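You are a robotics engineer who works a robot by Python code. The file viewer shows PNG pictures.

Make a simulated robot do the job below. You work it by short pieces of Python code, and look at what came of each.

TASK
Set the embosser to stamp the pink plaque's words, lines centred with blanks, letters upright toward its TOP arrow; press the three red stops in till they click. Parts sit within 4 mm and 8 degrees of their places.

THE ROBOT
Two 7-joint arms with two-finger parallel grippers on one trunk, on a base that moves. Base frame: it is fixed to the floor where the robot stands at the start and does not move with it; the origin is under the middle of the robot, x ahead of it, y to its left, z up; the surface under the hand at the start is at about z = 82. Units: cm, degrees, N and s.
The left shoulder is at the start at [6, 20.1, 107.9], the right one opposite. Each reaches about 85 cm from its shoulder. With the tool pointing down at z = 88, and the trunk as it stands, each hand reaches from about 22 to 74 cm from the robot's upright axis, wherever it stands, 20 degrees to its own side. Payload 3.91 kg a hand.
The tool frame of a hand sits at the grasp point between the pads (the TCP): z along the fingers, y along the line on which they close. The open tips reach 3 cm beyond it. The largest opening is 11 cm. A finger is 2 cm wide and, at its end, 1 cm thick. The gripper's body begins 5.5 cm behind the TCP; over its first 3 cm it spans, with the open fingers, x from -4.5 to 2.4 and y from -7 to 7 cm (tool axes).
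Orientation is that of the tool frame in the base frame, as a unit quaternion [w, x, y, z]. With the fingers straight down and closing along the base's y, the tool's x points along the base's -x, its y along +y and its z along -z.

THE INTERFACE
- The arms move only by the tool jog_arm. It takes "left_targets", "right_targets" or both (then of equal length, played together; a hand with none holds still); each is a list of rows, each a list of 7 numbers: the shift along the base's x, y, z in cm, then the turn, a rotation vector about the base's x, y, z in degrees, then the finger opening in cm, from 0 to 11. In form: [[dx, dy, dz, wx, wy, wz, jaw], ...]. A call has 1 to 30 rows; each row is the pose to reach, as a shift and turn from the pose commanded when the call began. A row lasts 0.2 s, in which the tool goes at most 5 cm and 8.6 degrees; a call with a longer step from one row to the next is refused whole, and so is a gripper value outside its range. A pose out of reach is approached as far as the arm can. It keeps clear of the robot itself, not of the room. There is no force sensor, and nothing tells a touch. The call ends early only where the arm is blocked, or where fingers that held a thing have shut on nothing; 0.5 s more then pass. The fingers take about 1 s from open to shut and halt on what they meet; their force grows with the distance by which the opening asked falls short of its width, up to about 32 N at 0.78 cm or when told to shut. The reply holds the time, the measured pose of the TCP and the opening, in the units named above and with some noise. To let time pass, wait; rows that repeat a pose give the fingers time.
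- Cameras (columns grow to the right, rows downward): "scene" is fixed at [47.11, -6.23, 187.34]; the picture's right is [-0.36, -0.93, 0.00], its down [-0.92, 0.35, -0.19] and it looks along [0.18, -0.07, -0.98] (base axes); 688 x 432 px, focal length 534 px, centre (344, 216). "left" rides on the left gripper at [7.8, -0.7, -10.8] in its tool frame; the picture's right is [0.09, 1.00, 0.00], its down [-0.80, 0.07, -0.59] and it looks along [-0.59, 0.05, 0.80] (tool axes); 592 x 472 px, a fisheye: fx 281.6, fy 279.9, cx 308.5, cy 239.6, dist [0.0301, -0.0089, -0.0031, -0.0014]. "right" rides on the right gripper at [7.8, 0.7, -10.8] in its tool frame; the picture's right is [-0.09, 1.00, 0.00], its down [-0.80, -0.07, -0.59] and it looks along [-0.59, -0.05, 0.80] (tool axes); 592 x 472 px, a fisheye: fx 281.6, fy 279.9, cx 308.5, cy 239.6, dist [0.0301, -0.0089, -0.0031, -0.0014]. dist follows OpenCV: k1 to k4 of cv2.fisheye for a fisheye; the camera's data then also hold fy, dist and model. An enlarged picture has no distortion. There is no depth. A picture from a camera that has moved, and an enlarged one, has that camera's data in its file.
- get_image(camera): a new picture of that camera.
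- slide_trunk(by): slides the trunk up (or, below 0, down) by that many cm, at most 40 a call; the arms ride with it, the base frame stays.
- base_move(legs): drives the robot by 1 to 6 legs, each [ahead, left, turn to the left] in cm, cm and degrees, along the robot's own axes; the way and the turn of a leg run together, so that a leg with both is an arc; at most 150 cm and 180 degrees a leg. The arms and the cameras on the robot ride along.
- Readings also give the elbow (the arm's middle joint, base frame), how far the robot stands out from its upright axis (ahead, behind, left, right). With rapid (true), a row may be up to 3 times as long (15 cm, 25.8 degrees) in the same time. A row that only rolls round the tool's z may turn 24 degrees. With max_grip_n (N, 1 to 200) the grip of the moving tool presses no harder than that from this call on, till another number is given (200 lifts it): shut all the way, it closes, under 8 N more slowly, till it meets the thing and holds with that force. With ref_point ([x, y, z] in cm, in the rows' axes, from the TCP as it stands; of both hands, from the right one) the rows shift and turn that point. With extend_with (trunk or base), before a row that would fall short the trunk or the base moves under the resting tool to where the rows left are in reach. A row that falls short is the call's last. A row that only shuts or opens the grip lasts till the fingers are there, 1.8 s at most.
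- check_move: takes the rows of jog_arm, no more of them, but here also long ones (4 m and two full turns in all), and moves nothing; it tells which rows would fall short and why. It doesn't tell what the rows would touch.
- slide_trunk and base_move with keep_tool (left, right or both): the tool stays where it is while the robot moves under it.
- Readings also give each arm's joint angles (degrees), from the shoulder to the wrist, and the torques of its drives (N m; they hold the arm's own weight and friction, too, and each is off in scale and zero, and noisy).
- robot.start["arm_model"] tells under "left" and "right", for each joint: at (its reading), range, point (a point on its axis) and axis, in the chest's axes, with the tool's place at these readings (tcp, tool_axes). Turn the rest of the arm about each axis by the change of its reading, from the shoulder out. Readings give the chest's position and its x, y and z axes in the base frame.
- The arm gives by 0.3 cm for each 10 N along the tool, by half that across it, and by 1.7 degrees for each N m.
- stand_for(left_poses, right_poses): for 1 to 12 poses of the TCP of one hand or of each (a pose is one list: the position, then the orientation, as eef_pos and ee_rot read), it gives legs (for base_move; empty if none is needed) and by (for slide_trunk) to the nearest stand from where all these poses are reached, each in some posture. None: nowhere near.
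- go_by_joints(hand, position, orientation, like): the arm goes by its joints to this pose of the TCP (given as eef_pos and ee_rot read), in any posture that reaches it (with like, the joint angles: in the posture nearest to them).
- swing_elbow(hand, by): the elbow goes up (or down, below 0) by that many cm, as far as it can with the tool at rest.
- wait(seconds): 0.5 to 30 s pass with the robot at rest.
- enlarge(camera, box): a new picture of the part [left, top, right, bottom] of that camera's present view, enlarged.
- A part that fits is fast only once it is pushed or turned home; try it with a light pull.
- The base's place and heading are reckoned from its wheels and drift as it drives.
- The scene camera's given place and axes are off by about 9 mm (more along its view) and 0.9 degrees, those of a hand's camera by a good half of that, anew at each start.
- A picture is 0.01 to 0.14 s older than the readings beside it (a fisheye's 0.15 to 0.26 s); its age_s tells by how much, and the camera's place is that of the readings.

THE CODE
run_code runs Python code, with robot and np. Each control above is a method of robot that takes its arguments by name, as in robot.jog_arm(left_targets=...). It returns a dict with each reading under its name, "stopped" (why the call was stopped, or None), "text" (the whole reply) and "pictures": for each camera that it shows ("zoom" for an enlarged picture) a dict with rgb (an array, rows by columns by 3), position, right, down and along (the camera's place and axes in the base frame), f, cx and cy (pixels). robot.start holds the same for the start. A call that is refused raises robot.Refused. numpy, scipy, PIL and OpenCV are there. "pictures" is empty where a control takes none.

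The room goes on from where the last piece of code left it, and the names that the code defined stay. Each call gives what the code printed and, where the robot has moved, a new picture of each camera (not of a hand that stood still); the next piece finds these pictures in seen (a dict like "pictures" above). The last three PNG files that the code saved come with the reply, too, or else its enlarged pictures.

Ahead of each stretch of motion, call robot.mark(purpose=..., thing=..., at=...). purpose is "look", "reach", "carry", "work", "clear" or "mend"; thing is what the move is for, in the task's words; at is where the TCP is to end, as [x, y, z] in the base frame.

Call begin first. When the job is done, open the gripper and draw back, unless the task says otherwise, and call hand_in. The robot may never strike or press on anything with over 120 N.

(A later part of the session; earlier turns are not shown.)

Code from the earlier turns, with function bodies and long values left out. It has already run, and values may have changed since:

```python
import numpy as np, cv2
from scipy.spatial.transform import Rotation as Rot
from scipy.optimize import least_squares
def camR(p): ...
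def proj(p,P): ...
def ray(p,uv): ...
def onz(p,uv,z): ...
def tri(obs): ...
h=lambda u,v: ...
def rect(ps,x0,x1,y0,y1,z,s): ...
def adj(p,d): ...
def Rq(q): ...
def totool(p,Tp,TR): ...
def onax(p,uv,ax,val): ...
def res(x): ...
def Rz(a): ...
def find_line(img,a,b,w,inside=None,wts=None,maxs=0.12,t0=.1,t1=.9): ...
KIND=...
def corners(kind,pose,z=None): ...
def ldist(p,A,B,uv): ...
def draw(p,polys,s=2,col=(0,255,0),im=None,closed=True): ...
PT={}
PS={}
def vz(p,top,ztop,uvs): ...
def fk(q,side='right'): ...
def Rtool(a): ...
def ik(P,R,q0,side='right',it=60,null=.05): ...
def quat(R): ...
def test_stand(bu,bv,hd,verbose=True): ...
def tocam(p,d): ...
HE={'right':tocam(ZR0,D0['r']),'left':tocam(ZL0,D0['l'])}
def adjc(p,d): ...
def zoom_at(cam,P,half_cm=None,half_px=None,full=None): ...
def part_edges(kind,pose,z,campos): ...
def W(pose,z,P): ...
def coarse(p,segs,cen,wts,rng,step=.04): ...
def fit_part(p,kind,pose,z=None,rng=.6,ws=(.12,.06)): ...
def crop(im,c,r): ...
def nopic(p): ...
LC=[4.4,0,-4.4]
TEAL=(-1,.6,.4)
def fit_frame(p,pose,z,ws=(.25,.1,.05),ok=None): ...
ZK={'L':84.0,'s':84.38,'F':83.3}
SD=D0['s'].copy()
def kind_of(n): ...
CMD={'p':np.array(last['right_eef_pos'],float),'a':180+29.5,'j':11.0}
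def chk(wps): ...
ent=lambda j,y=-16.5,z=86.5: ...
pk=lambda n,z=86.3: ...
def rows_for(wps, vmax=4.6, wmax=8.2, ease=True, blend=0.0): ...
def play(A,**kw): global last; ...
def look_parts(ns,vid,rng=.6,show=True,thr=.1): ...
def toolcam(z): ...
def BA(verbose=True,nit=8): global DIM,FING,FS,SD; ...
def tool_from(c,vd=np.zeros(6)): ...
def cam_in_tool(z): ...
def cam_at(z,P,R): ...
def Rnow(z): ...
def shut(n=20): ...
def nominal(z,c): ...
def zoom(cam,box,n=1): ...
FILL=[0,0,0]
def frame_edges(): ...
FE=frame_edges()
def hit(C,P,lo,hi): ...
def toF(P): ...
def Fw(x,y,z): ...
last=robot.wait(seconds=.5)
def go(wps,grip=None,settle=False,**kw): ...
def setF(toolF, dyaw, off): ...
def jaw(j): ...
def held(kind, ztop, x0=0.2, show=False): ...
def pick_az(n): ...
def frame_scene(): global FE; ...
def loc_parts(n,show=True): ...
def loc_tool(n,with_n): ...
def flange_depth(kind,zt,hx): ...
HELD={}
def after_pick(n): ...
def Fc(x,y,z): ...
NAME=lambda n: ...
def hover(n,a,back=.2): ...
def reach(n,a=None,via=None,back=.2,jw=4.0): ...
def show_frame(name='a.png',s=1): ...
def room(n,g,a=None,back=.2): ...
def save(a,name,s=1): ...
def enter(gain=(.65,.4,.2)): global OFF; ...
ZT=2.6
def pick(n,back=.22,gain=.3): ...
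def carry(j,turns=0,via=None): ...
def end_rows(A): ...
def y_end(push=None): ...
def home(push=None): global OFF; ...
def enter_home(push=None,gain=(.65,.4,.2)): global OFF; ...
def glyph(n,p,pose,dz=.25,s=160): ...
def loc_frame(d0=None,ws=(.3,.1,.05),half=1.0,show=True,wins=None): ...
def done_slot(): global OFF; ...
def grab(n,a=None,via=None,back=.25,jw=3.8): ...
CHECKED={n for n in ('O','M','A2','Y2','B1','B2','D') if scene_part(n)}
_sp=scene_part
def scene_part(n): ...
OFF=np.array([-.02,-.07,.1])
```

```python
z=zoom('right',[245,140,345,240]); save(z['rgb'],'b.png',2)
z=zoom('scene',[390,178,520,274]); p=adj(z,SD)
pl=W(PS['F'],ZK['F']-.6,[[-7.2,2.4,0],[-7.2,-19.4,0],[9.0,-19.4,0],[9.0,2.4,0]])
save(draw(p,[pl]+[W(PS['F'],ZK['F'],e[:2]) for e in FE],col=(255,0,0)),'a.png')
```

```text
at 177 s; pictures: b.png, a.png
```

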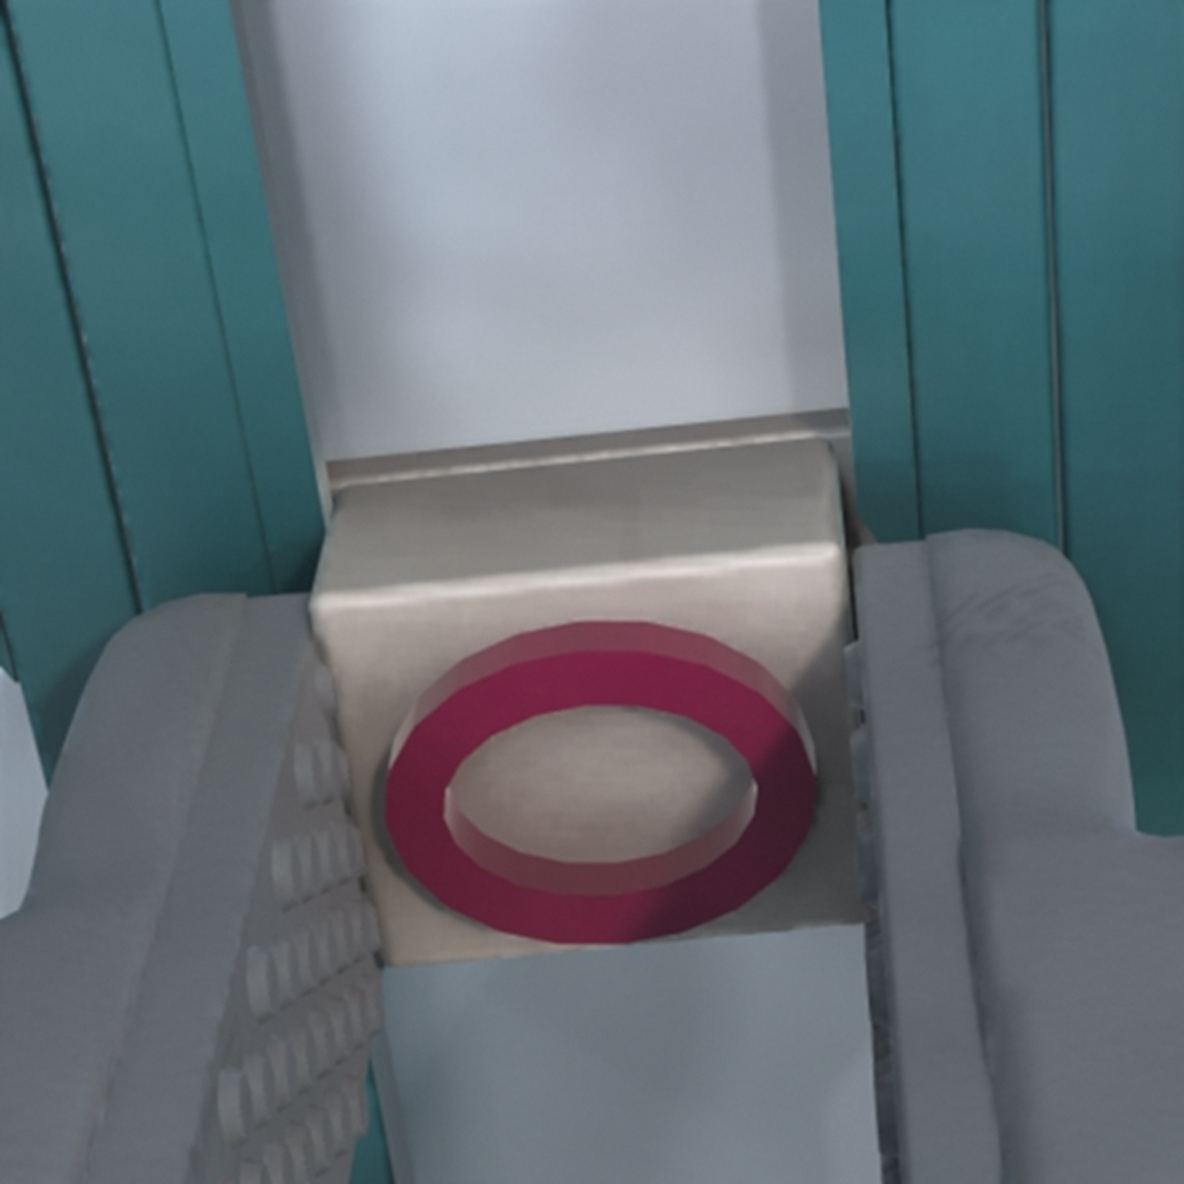

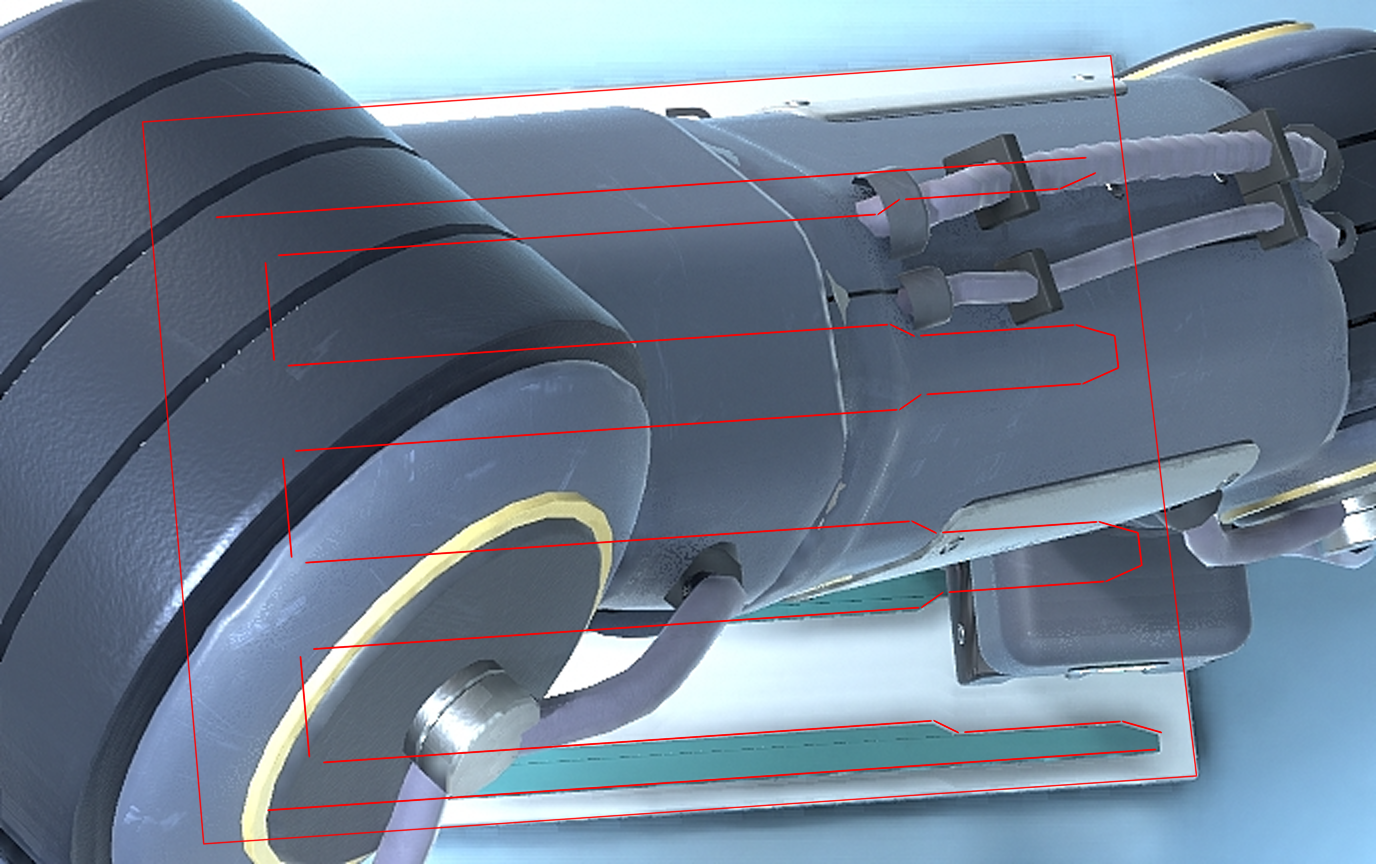

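```python
def home(push=None):
    global OFF
    H=HELD; j=H['j']; zg=H['zt']+.9; o=H['o']; g=CMD['j']
    assert -.55<o[1]-OFF[1]<.3 and abs(H['z']-zg)<.15, 'not in the channel as planned'
    zg=H['z']; OFF=np.array([o[0]+.5*(H['x']-LC[j]),OFF[1],OFF[2]]); y1=y_end(push)
    y=toF(CMD['p'])[0,1]+OFF[1]; w=[(Fc(LC[j],y1,zg-.06),H['a'],g)]
    if y1-y>2: w=[(Fc(LC[j],y+1,zg-.06),H['a'],g)]+w
    play(end_rows(rows_for(w,vmax=2.5))); done_slot()
home(); TOFF=np.array([.05,.08,0]); grab('M',via=[59,-3])
```

```text
t 178.1 cmd [ 52.74 -32.07  86.63] 72.6 err [-0.28  0.    0.3 ] [0.  0.  0.1] gap 2.99 q [ 66  28 -40 101  33  40  16]
t 182.6 cmd [57.66 15.99 86.24] 70.7 err [-0.27 -0.07  0.21] [ 0.1  0.1 -0.1] gap 2.31 q [-29  34 -39 137   4  14 131]
scene frame [-0.012  0.034 -0.183] from home [-0.308  0.888 -0.364] 52 0.009
parts ['A2'] 2 med 0.003 tool-cmd [-0.054  0.048  0.005] sdz 0.088
held x 0.26 [np.float64(0.27), np.float64(0.26), np.float64(0.25)]
flange [ 1.505 -1.49 ] zt 2.625
held x 0.26 [np.float64(0.27), np.float64(0.26), np.float64(0.25)]
zt 2.6 2.59 2.6
at 183 s; pictures: scene, right, c.png, b.png
```

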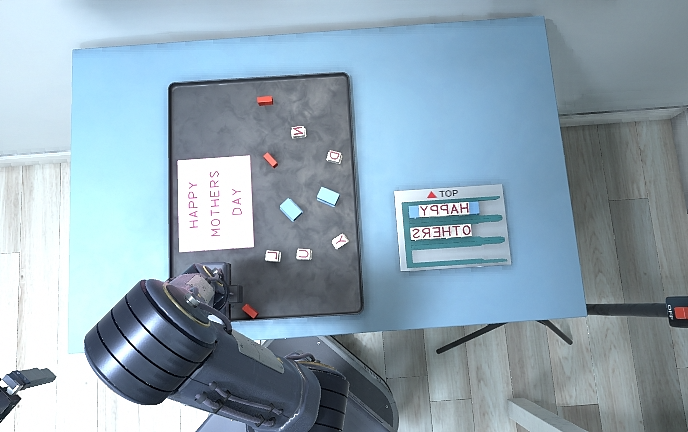

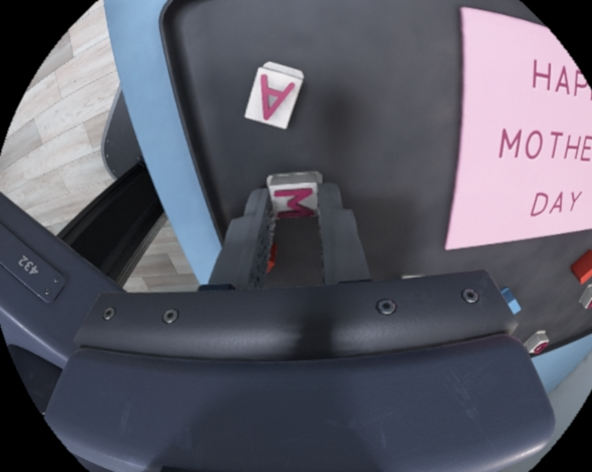

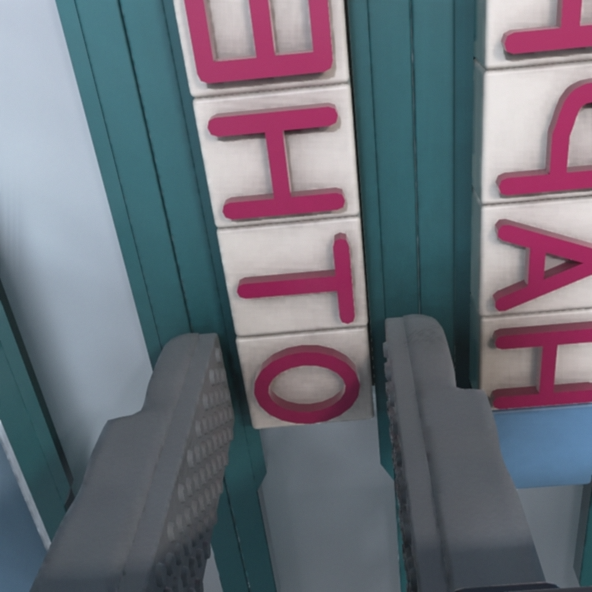

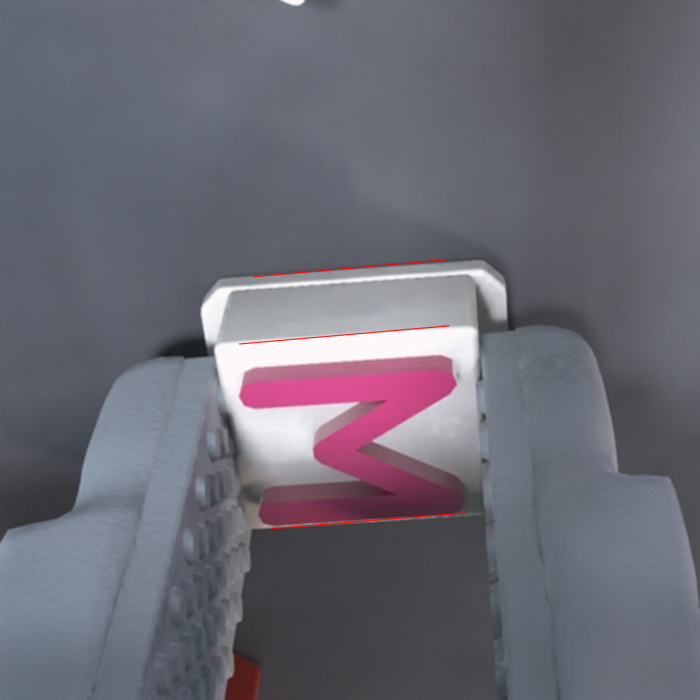

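```python
t_=chk([(CMD['p']+[0,0,4],70.8),([58.5,-5,90.2],72),(ent(1,-19.5,90.2),72.4),(ent(1,-19.5,86.6),72.4)]); assert 'every row' in t_, t_
carry(1,via=[58.5,-5]); enter_home(push=.16)
TOFF=np.array([.05,-.04,-.06]); grab('B2',a=45); z=show_frame()
```

```text
t 187.1 cmd [ 50.13 -40.13  86.91] 72.4 err [-0.2  -0.02  0.13] [ 0.1 -0.1 -0.1] gap 2.31 q [ 78  35 -39  85  36  51  11]
frame: n 55 med 0.005 tool in F [ -0.055 -19.609   3.745] rot [ 0.07  0.11 -0.18] tool-cmd F [-0.032 -0.089  0.026]
held x 0.25 [np.float64(0.17), np.float64(0.27), np.float64(0.24)]
t 189.4 cmd [ 52.12 -33.93  86.56] 72.4 err [-0.21  0.05  0.08] [0.1 0.1 0. ] gap 3.01 q [ 68  30 -40  98  34  43  14]
t 193.1 cmd [68.98 -9.27 86.3 ] 44.8 err [-0.26 -0.07  0.12] [ 0.2  0.1 -0.2] gap 2.3 q [ 13  32 -51 112  26  32  88]
scene frame [0.006 0.005 0.017] from home [-0.302  0.894 -0.347] 49 0.009
parts ['B1', 'D', 'U'] 9 med 0.005 tool-cmd [ 0.05  -0.032 -0.087] sdz 0.015
held x 0.18 [np.float64(0.24), np.float64(0.18), np.float64(0.16)]
flange [ 1.522 -1.467] zt 2.652
held x 0.19 [np.float64(0.25), np.float64(0.19), np.float64(0.12)]
zt 2.57 2.62 2.58
at 193 s; pictures: scene, right, c.png, b.png, a.png
```

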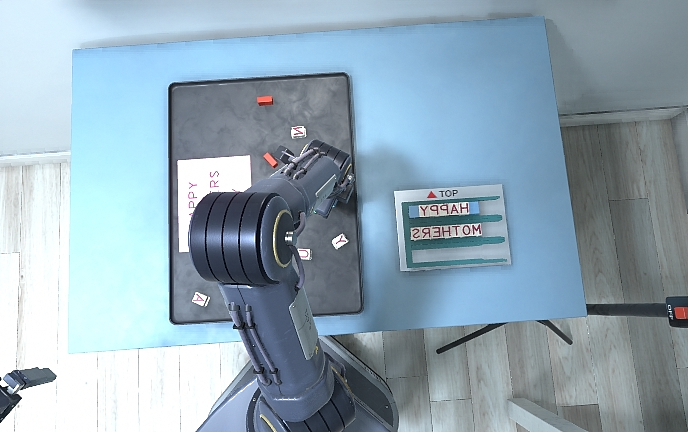

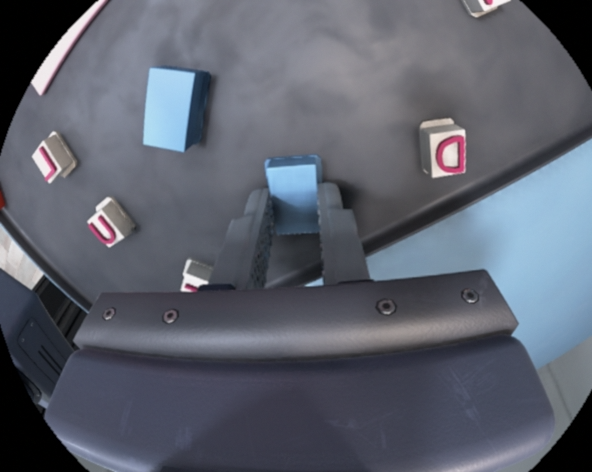

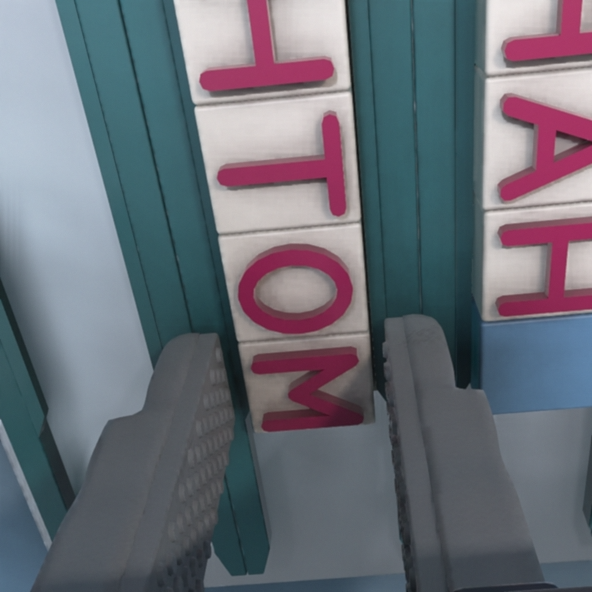

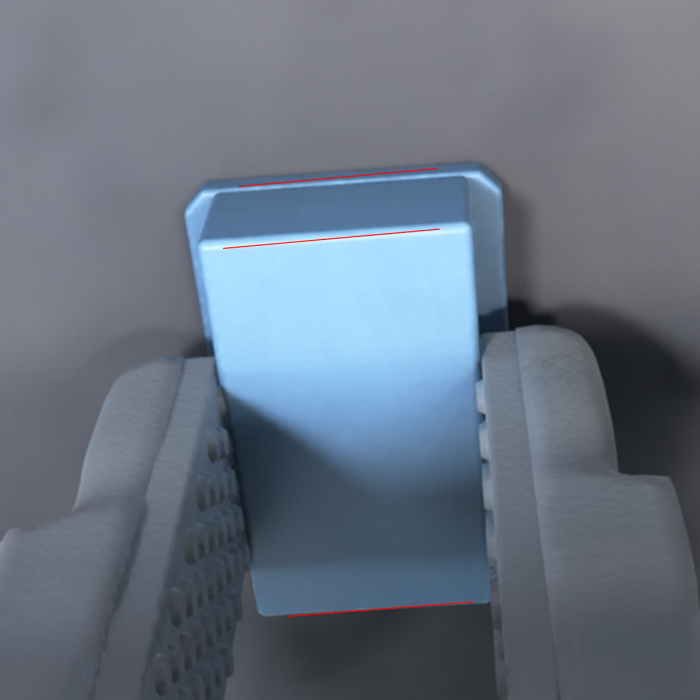

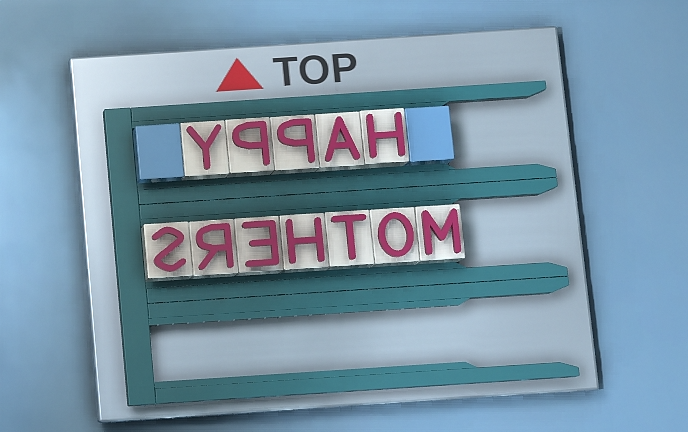

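```python
KIND['B']=(1.182,2.0,)+KIND['B'][2:]; HELD['hx']=held('B',HELD['zt'])
OFF0=np.array([0.,-.06,.08]); OFF=OFF0.copy()
carry(2); enter()
print(chk([(ent(2,-2.2,86.6),72.4),(ent(2,-2.2,90),70),(pk('Y2',90.5),11.5),(pk('Y2'),11.5),(pk('Y2',90.5),14),(ent(2,-19.5,90),72.4),(ent(2,-5,86.6),72.4),(ent(2,-5,90),72.4),([59,-3,90],15),(pk('A2',90.5),-43.8),(pk('A2'),-43.8)]))
print(chk([(ent(2,-5,86.6),72.4),(ent(2,-5,90),72.4),([59,-3,90],104),(pk('A2',90.5),136.2),(pk('A2'),136.2),(pk('A2',90.5),140),([58,-6,90],194),(ent(2,-19.5,90),252.4),(ent(2,-19.5,86.6),252.4),(ent(2,-7,86.6),252.4)]))
print(chk([(ent(2,-5,86.6),72.4),(ent(2,-5,90),72.4),([59,-3,90],194),(pk('A2',90.5),316.2),(pk('A2'),316.2),(pk('A2',90.5),312),([58,-6,90],194),(ent(2,-19.5,90),72.4)]))
```

```text
held x 0.21 [np.float64(0.23), np.float64(0.22), np.float64(0.14)]
t 196.1 cmd [ 45.67 -39.74  86.9 ] 72.4 err [-0.11 -0.14  0.07] [-0.1  0.1  0.2] gap 2.3 q [ 82  34 -38  89  38  49   3]
frame: n 33 med 0.006 tool in F [ -4.35  -20.486   3.83 ] rot [-0.1   0.13 -0.38] tool-cmd F [0.05  0.014 0.126]
held x 0.22 [np.float64(0.22), np.float64(0.24), np.float64(0.21)]
t 197.6 cmd [ 47.27 -34.57  86.51] 72.4 err [-0.21 -0.15  0.21] [-0.3  0.  -0. ] gap 2.31 q [ 75  29 -39 100  36  42   5]
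frame: n 19 med 0.005 tool in F [ -4.416 -15.316   3.479] rot [-0.24 -0.01  0.21] tool-cmd F [ 0.017 -0.227  0.16 ]
torques [-0.49, -11.58, -1.28, -1.83, -0.07, 0.53, 0.02]
held x 0.2 [np.float64(0.19), np.float64(0.22), np.float64(0.2)]
right hand would fall short: row 10, 11 (row 10: joint 2, 7 at its end (1 is at the shoulder); short by 3.2 cm and 8.0 degrees; another posture of the arm reaches the last pose; with extend_with the robot looks for a place from which the rows are in reach)
every row is in reach
every row is in reach
at 198 s; pictures: scene, right, b.png, a.png
```

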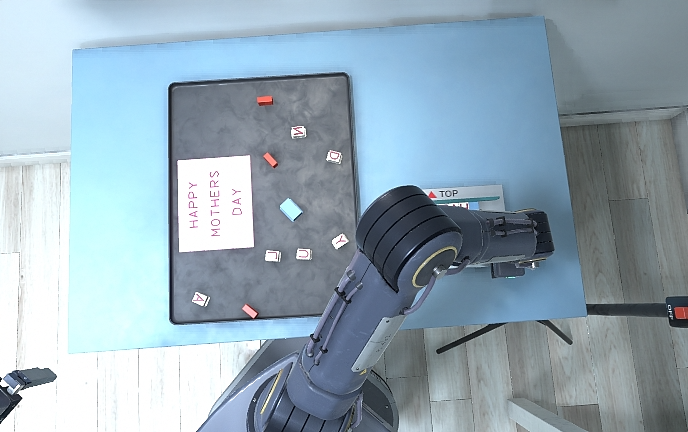

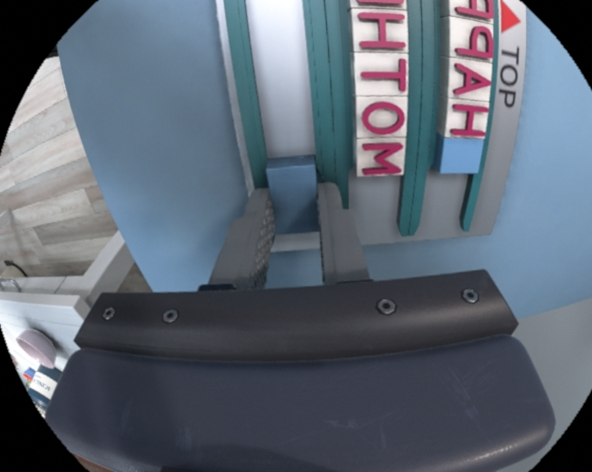

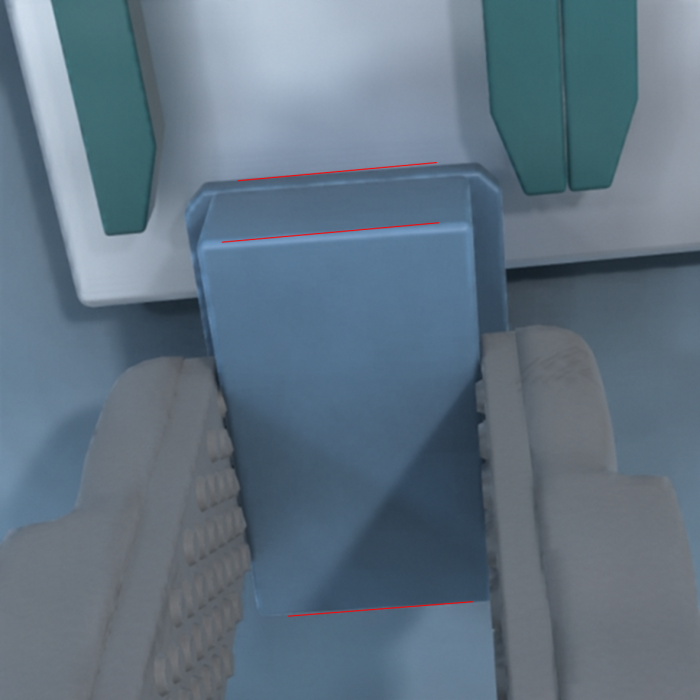

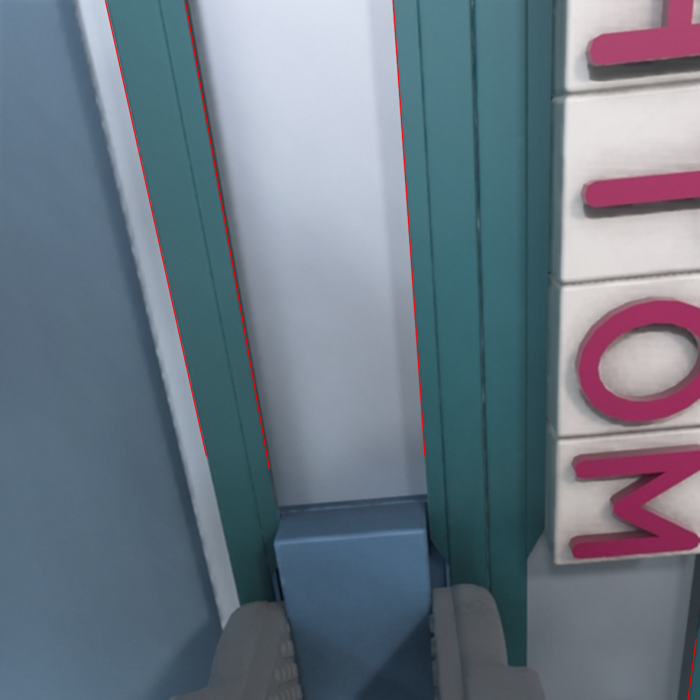

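```python
home(); TOFF=np.array([.06,-.04,-.06]); grab('Y2'); carry(2); enter()
```

```text
t 200.0 cmd [ 51.15 -22.33  86.6 ] 72.4 err [-0.2  -0.11  0.37] [-0.3 -0.  -0. ] gap 2.99 q [ 55  18 -42 122  31  27  19]
t 204.4 cmd [59.52 -8.09 86.3 ] 11.5 err [-0.17  0.14  0.12] [ 0.1  0.2 -0.2] gap 2.29 q [  9  24 -57 131  30  20 110]
scene frame [-0.138  0.161 -0.277] from home [-0.44   1.055 -0.624] 44 0.012
parts ['U'] 4 med 0.004 tool-cmd [-0.012  0.172 -0.005] sdz 0.074
held x 0.29 [np.float64(0.3), np.float64(0.29), np.float64(0.28)]
flange [ 1.491 -1.499] zt 2.648
held x 0.28 [np.float64(0.29), np.float64(0.27), np.float64(0.28)]
zt 2.66 2.62 2.62
t 207.3 cmd [ 45.72 -38.65  86.93] 72.2 err [-0.08 -0.02  0.07] [ 0.   0.  -0.2] gap 2.29 q [ 81  32 -38  92  37  48   4]
frame: n 38 med 0.006 tool in F [ -4.478 -19.49    3.868] rot [ 0.1   0.14 -0.33] tool-cmd F [-0.073  0.08   0.127]
held x 0.27 [np.float64(0.28), np.float64(0.27), np.float64(0.19)]
t 208.7 cmd [ 47.42 -33.51  86.56] 72.2 err [-0.13 -0.14  0.21] [-0.2  0.  -0.2] gap 2.29 q [ 74  28 -39 102  36  41   6]
frame: n 22 med 0.006 tool in F [ -4.4   -14.514   3.552] rot [ 0.01  0.05 -0.34] tool-cmd F [-0.046 -0.348  0.19 ]
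torques [-0.36, -12.87, -1.82, -2.45, 0.07, 0.15, 0.02]
held x 0.26 [np.float64(0.26), np.float64(0.26), np.float64(0.25)]
at 209 s; pictures: scene, right, c.png, b.png, a.png
```

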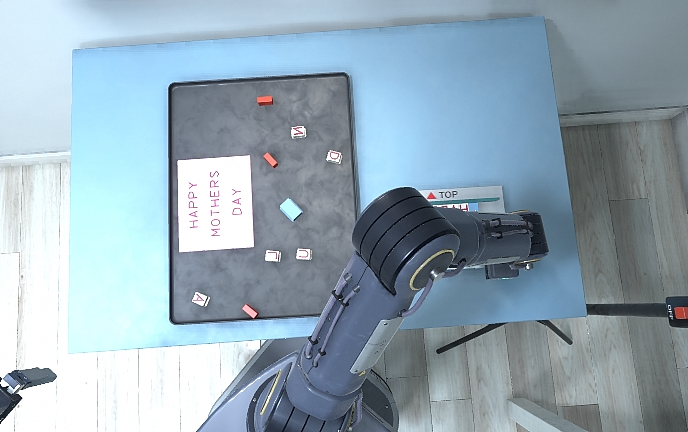

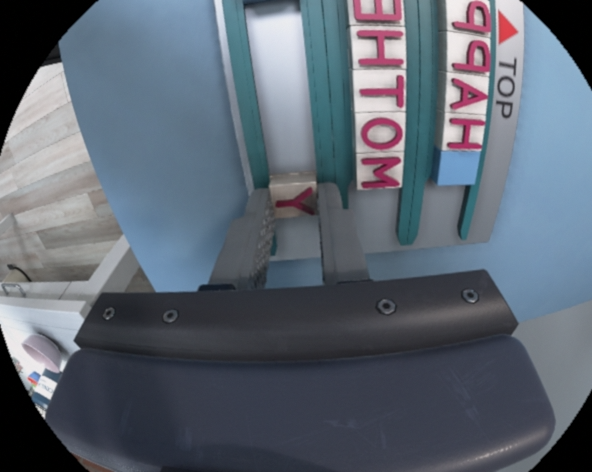

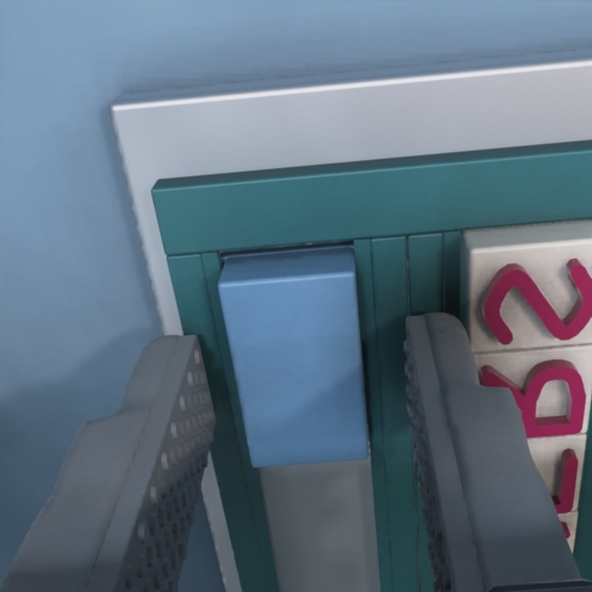

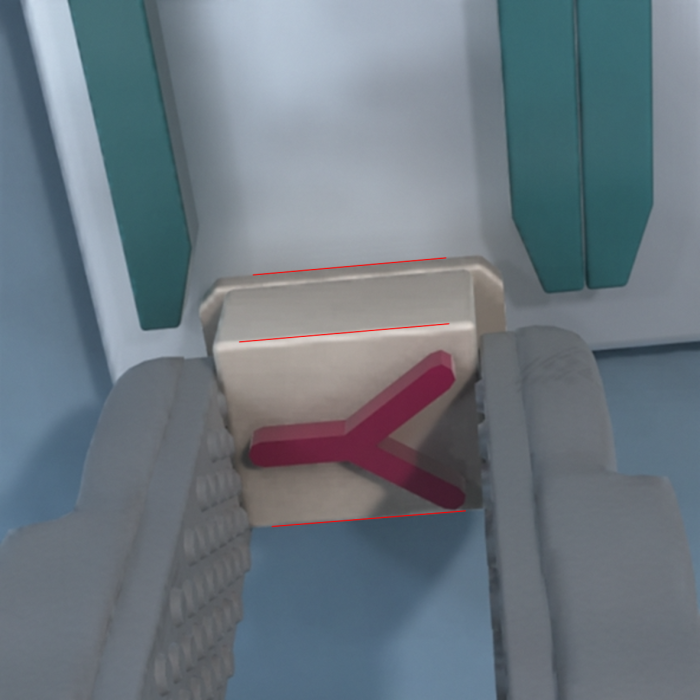

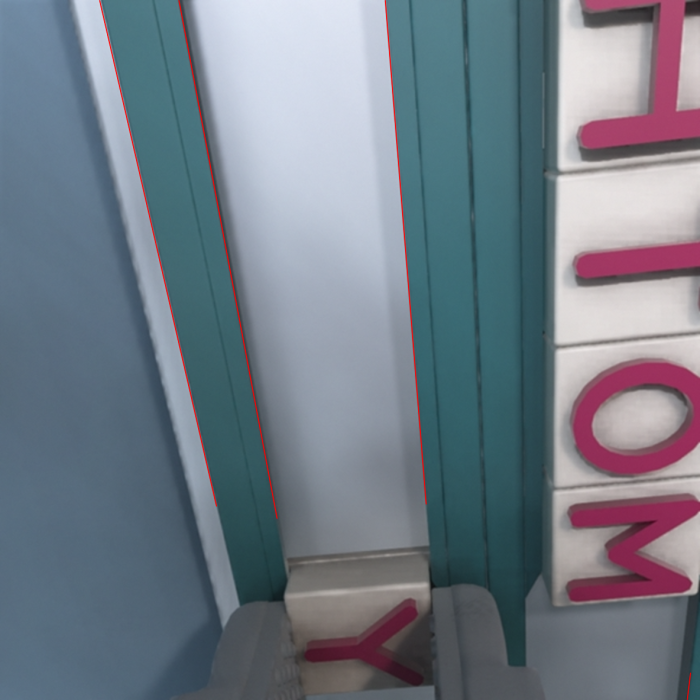

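```python
home(push=0)
def after_pick(n):
    k=PT[n][0]; flip=n=='A2'; x0=-.25 if flip else .2
    P,_,sd=loc_tool(n,False); z1=P[2]-KIND[k][2]; hx=held(k,ZT,x0)
    try: z2=ZT if flip else flange_depth(k,ZT,hx)-.03
    except Exception as ex: z2=ZT
    w=np.array([1/max(sd,.025)**2*(abs(z1-ZT)<.25),1/.05**2*(abs(z2-ZT)<.25)*(not flip),1/.07**2]); zt=w@[z1,z2,ZT]/w.sum()
    hx=held(k,zt,x0,show=True); HELD.update(n=n,k=k,zt=zt,hx=-hx if flip else hx,half=2.0 if k=='B' else 1.0); print('zt',round(z1,2),round(z2,2),round(zt,2))
    assert 2.42<zt<2.78
TOFF=np.array([-.02,.08,0]); grab('A2',a=136,via=[58,-3],back=-.25)
```

```text
t 210.7 cmd [ 50.14 -25.03  86.66] 72.2 err [-0.24 -0.04  0.2 ] [0.1 0.1 0. ] gap 2.98 q [ 60  20 -41 117  32  31  15]
t 215.8 cmd [58.99 21.6  86.24] 136.2 err [-0.23 -0.06  0.11] [ 0.   0.  -0.3] gap 2.3 q [-23  36 -22 129 -21  20  99]
scene frame [ 0.131  0.3   -0.949] from home [-0.309  1.354 -1.573] 42 0.012
parts ['s3'] 4 med 0.005 tool-cmd [-0.055  0.131  0.026] sdz 0.078
held x -0.35 [np.float64(-0.35), np.float64(-0.34), np.float64(-0.36)]
held x -0.36 [np.float64(-0.35), np.float64(-0.35), np.float64(-0.37)]
zt 2.63 2.6 2.61
at 216 s; pictures: scene, right, c.png, b.png
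```

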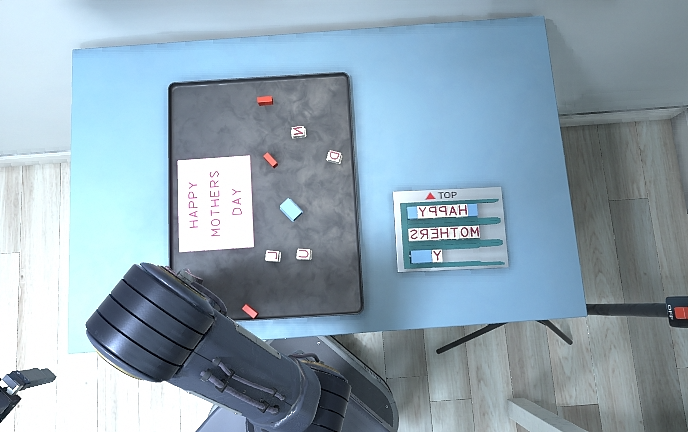

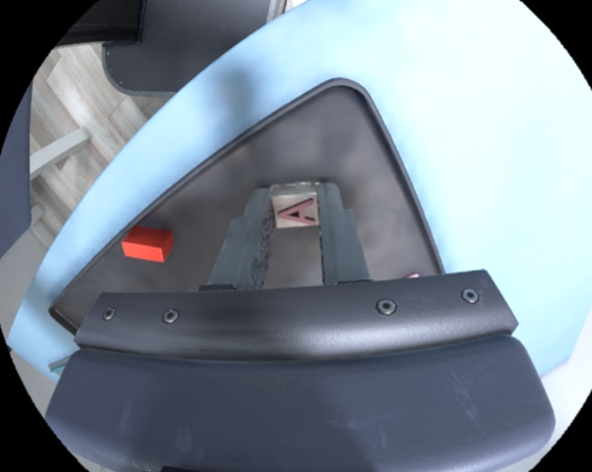

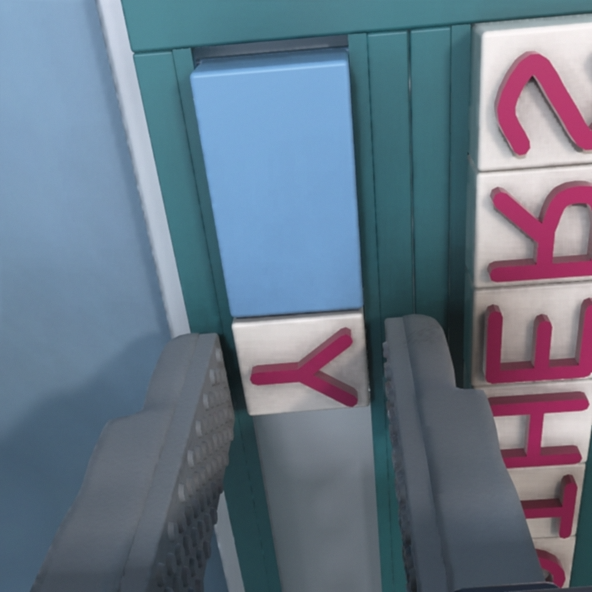

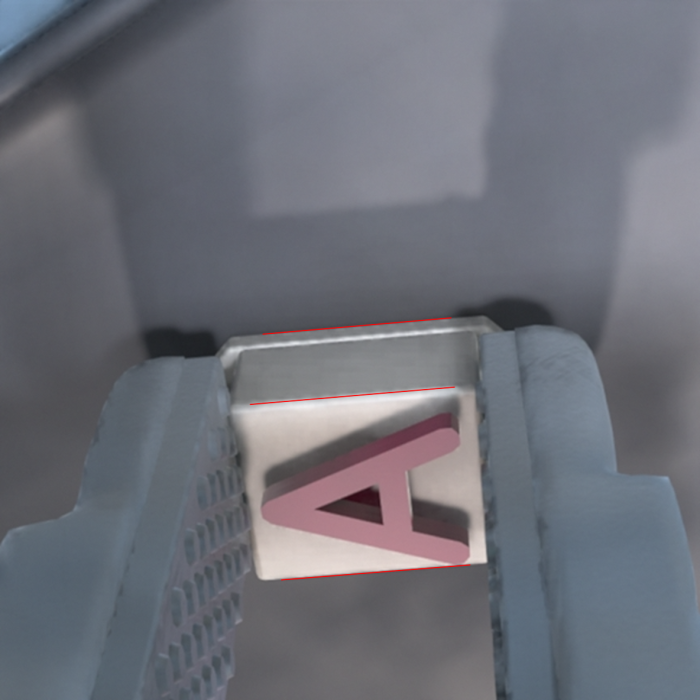

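```python
def Fc(x,y,z): return Fw(*(np.array([x,y,z])-OFF))
H=HELD; zg=H['zt']+.9; a=PS['F'][2]+270.1; H.update(j=2,a=a); g=CMD['j']; OFF=np.array([0,0,.12]); y0=-18.55-1-H['hx']
w=[(CMD['p']+[0,0,4],CMD['a']+4,g),([58,-6,90.2],194,g),(Fc(-4.4,y0,7.1),a-2,g),(Fc(-4.4,y0,zg+.8),a,g)]
t_=chk([(p,a_) for p,a_,_ in w]+[(Fc(-4.4,-7.3,zg),a)]); assert 'every row' in t_, t_
robot.mark(purpose='carry',thing='letter A into the bottom line',at=[float(v) for v in Fc(-4.4,-7.35,zg)])
play(np.vstack([rows_for(w,blend=1.8),np.r_[Fc(-4.4,y0,zg+.42),a,g],np.r_[Fc(-4.4,y0,zg+.36),a,g]]))
def loc_flip(ws=(.5,.25,.1,.05)):
    zs=[zoom('right',b) for b in ([215,140,375,300],[95,140,255,300])]; d=np.r_[Rz(PS['F'][2])@OFF,0,0,0]
    ps=[adjc(z,HE['right']) for z in zs]; C=toF(ps[0]['position']+d[:3])[0]; T=toF(CMD['p']+d[:3])[0]
    boxes=[((c-1.3,-L-.35,-.1),(c+1.3,.15,1.25)) for c,L in zip(LC,FILL) if L>0]
    boxes+=[(T+[s*1.7-.65,-1.1,-3.1],T+[s*1.7+.65,1.1,6]) for s in (1,-1)]+[(T+[s*1.9-.8,-1.1,-.4],T+[s*1.9+.8,1.1,6]) for s in (1,-1)]+[(T+[-1.55,-.7,-4.1],T+[1.55,1.45,-2.2]),(T+[-8,-2.4,5.3],T+[8,5,9])]
    vis=[e for e in FE if not any(hit(C,e[0]+np.outer([.15,.5,.85],e[1]-e[0]),*b) for b in boxes)]
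    for wcm in ws:
        obs=[]
        for i,p0 in enumerate(ps):
            p=adj(p0,d)
            for e in vis:
                Pw=W(PS['F'],ZK['F'],e); dep=(Pw-p['position'])@p['along']; a_,b,c=proj(p,Pw); sc=p['f']/dep[2]
                r=find_line(p['rgb'],a_,b,int(min(40,max(2,round(wcm*sc)))),c,TEAL,maxs=.04)
                if r is not None and r[1]>1.5: obs.append((i,Pw[:2],r[0],sc))
        def f(x):
            q=[adj(p,x) for p in ps]; return np.concatenate([ldist(q[i],*Pw,u)/sc/.02 for i,Pw,u,sc in obs]+[x/[.5,.5,.3,.2,.2,.4]])
        s=least_squares(f,d,loss='soft_l1'); d=s.x
    P,R=tool_from(zs[0],d); rv=np.degrees(Rot.from_matrix(R@Rtool(PS['F'][2]+270).T).as_rotvec())@Rz(PS['F'][2])
    print('frame: n',len(obs),'med',(np.median(np.abs(s.fun))*.02).round(3),'tool in F',toF(P)[0],'rot',rv.round(2),'tool-cmd F',(P-CMD['p'])@Rz(PS['F'][2]),np.sqrt(np.diag(np.linalg.inv(s.jac.T@s.jac))))
    for p,nm in zip(ps,'ab'): save(draw(adj(p,d),[W(PS['F'],ZK['F'],e[:2]) for e in vis],col=(255,0,0)),nm+'.png')
    return P,rv
P,rv=loc_flip(); held('L',H['zt'],-.35)
```

```text
t 220.1 cmd [ 45.46 -38.5   86.95] 251.4 err [-0.36 -0.08  0.12] [ 0.   0.  -0.2] gap 2.3 q [  96   28  -17   92   22   43 -166]
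frame: n 13 med 0.008 tool in F [ -4.503 -20.082   3.881] rot [ 0.08 -0.26  0.19] tool-cmd F [-0.103 -0.172  0.13 ] [0.055 0.075 0.085 0.196 0.233 0.195]
held x -0.36 [np.float64(-0.42), np.float64(-0.34), np.float64(-0.36)]
at 220 s; pictures: scene, right, a.png, b.png
```

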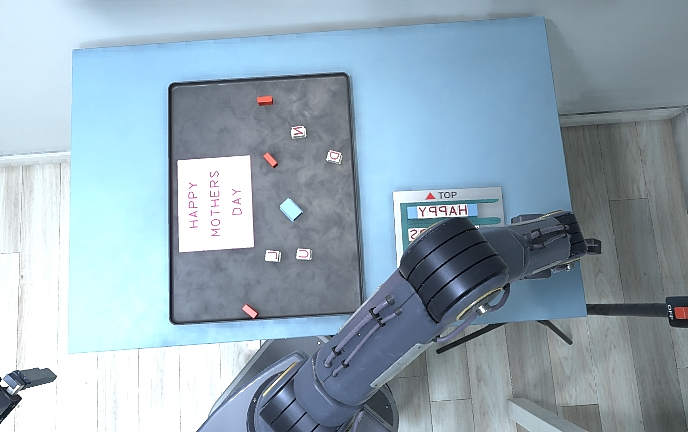

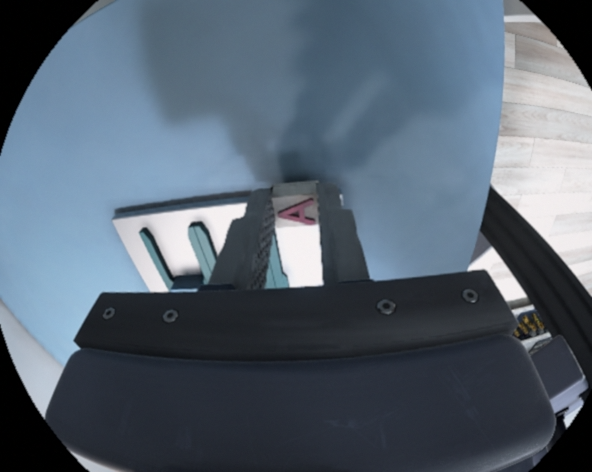

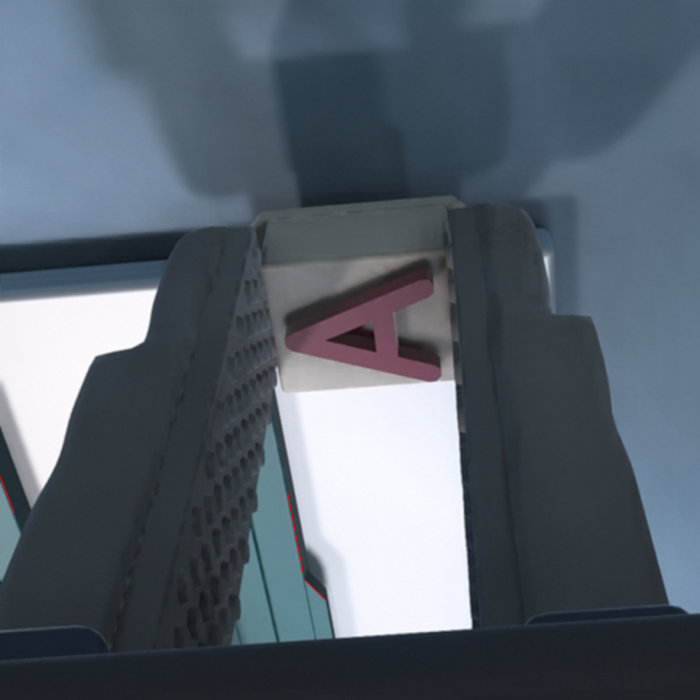

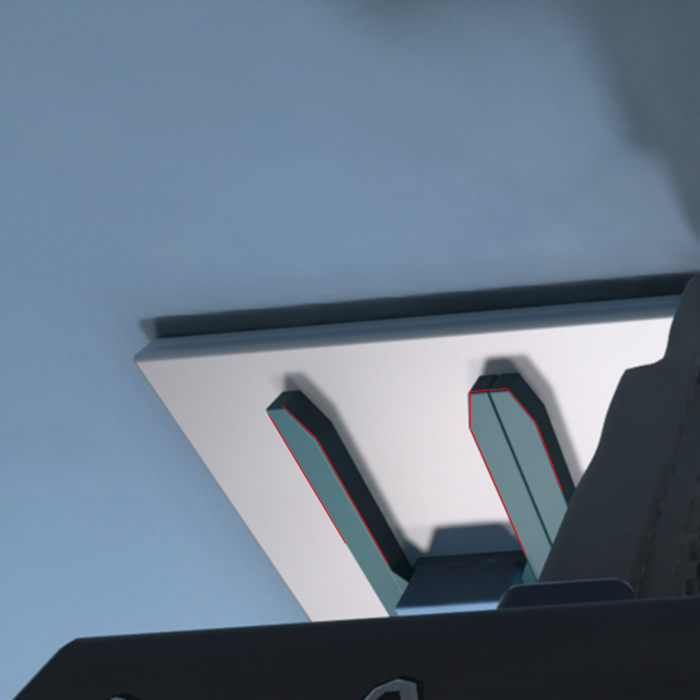

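```python
OFF=np.array([-.09,-.15,.12]); a-=.1; hx=H['hx']
go([(Fc(-4.4,-18.85-hx,zg+.1),a,g),(Fc(-4.4,-17.3,zg-.08),a,g),(Fc(-4.4,-13.9-hx,zg-.08),a,g)],vmax=1.8,settle=True)
P,rv=loc_flip(); print(last['right_joint torques']); held('L',H['zt'],-.35)
```

```text
t 221.7 cmd [ 47.41 -33.03  86.51] 251.3 err [-0.27 -0.11  0.51] [-0.1 -0.1 -0.1] gap 2.3 q [  90   23  -17  103   20   36 -161]
frame: n 23 med 0.007 tool in F [ -4.442 -14.458   3.636] rot [-0.05 -0.26 -0.11] tool-cmd F [-0.132 -0.348  0.324] [0.034 0.052 0.038 0.188 0.155 0.101]
[-0.12, -11.55, -0.27, -1.89, 0.04, 0.47, 0.03]
held x -0.37 [np.float64(-0.4), np.float64(-0.34), np.float64(-0.37)]
at 222 s; pictures: scene, right, a.png, b.png
```

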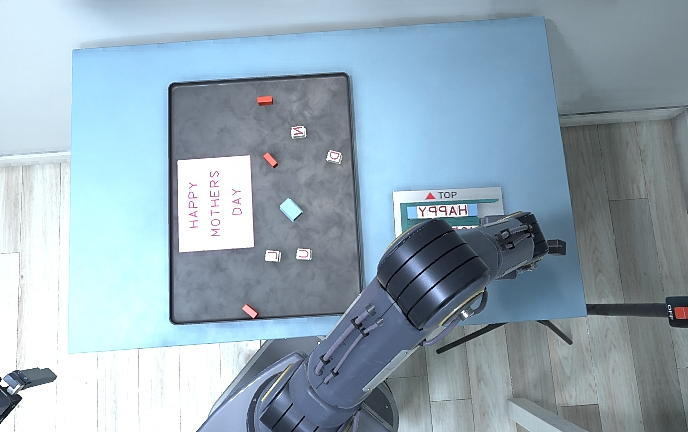

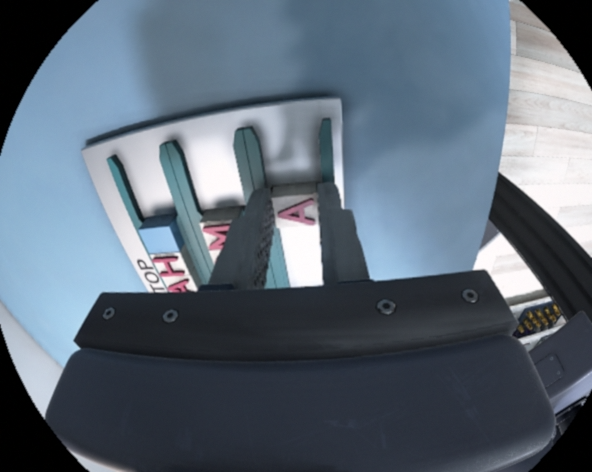

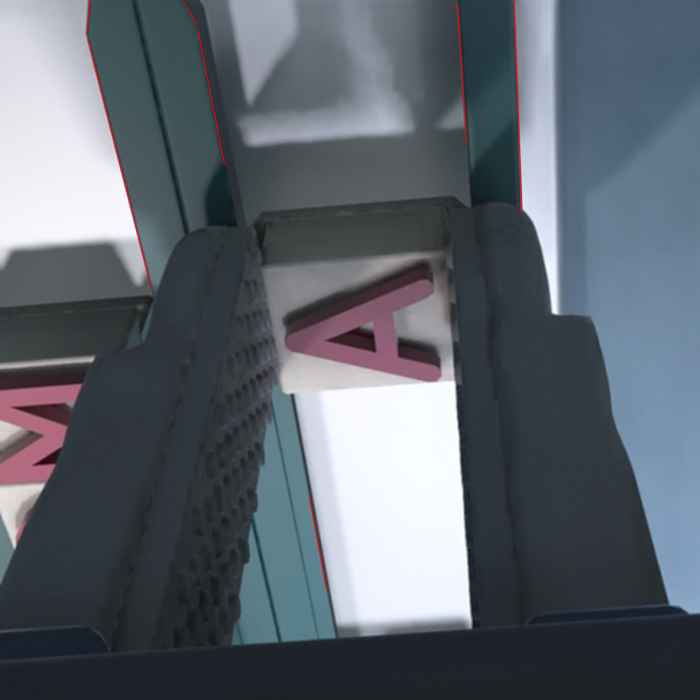

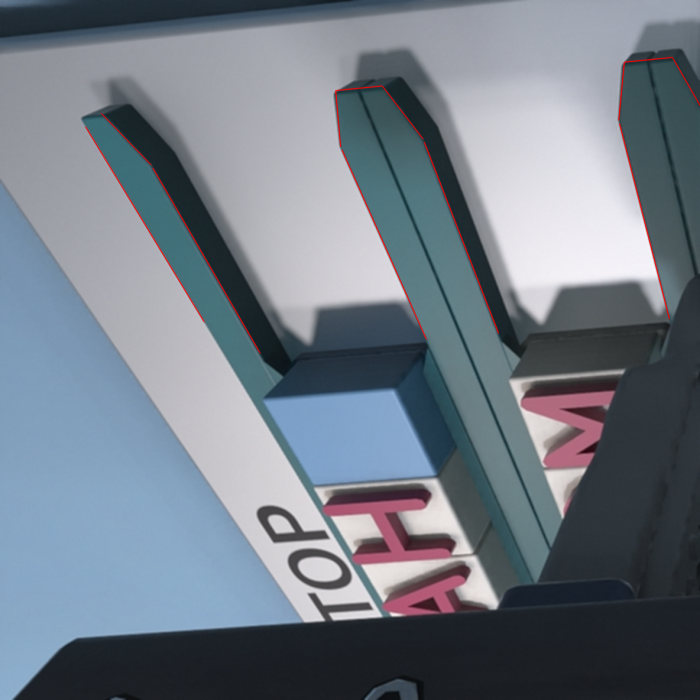

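```python
OFF=np.array([-.14,-.17,.12])
play(end_rows(rows_for([(Fc(-4.4,-13.3,3.52),a,g),(Fc(-4.4,-7-hx+.03,3.52),a,g)],vmax=2.2))); done_slot()
OFF=np.array([-.02,-.05,.1]); OFF0=OFF.copy()
TOFF=np.array([.02,-.06,-.04]); grab('D'); z=show_frame()
```

```text
t 223.8 cmd [ 49.69 -26.47  86.59] 251.3 err [-0.24 -0.02  0.1 ] [ 0.   0.  -0.1] gap 3.01 q [  82   18  -18  115   17   29 -153]
t 229.3 cmd [ 76.58 -13.31  86.28] 143.7 err [-0.13 -0.04  0.28] [-0.   0.3 -0.2] gap 2.3 q [ 26  36 -39  93  16  42   0]
scene frame [0.011 0.006 0.025] from home [-0.298  1.36  -1.548] 40 0.012
parts ['N', 's2'] 8 med 0.01 tool-cmd [-0.03   0.157  0.035] sdz 0.048
held x 0.21 [np.float64(0.21), np.float64(0.21), np.float64(0.19)]
flange [ 1.5   -1.465] zt 2.766
held x 0.17 [np.float64(0.17), np.float64(0.16), np.float64(0.15)]
zt 2.68 2.74 2.68
at 229 s; pictures: scene, right, c.png, b.png, a.png
```

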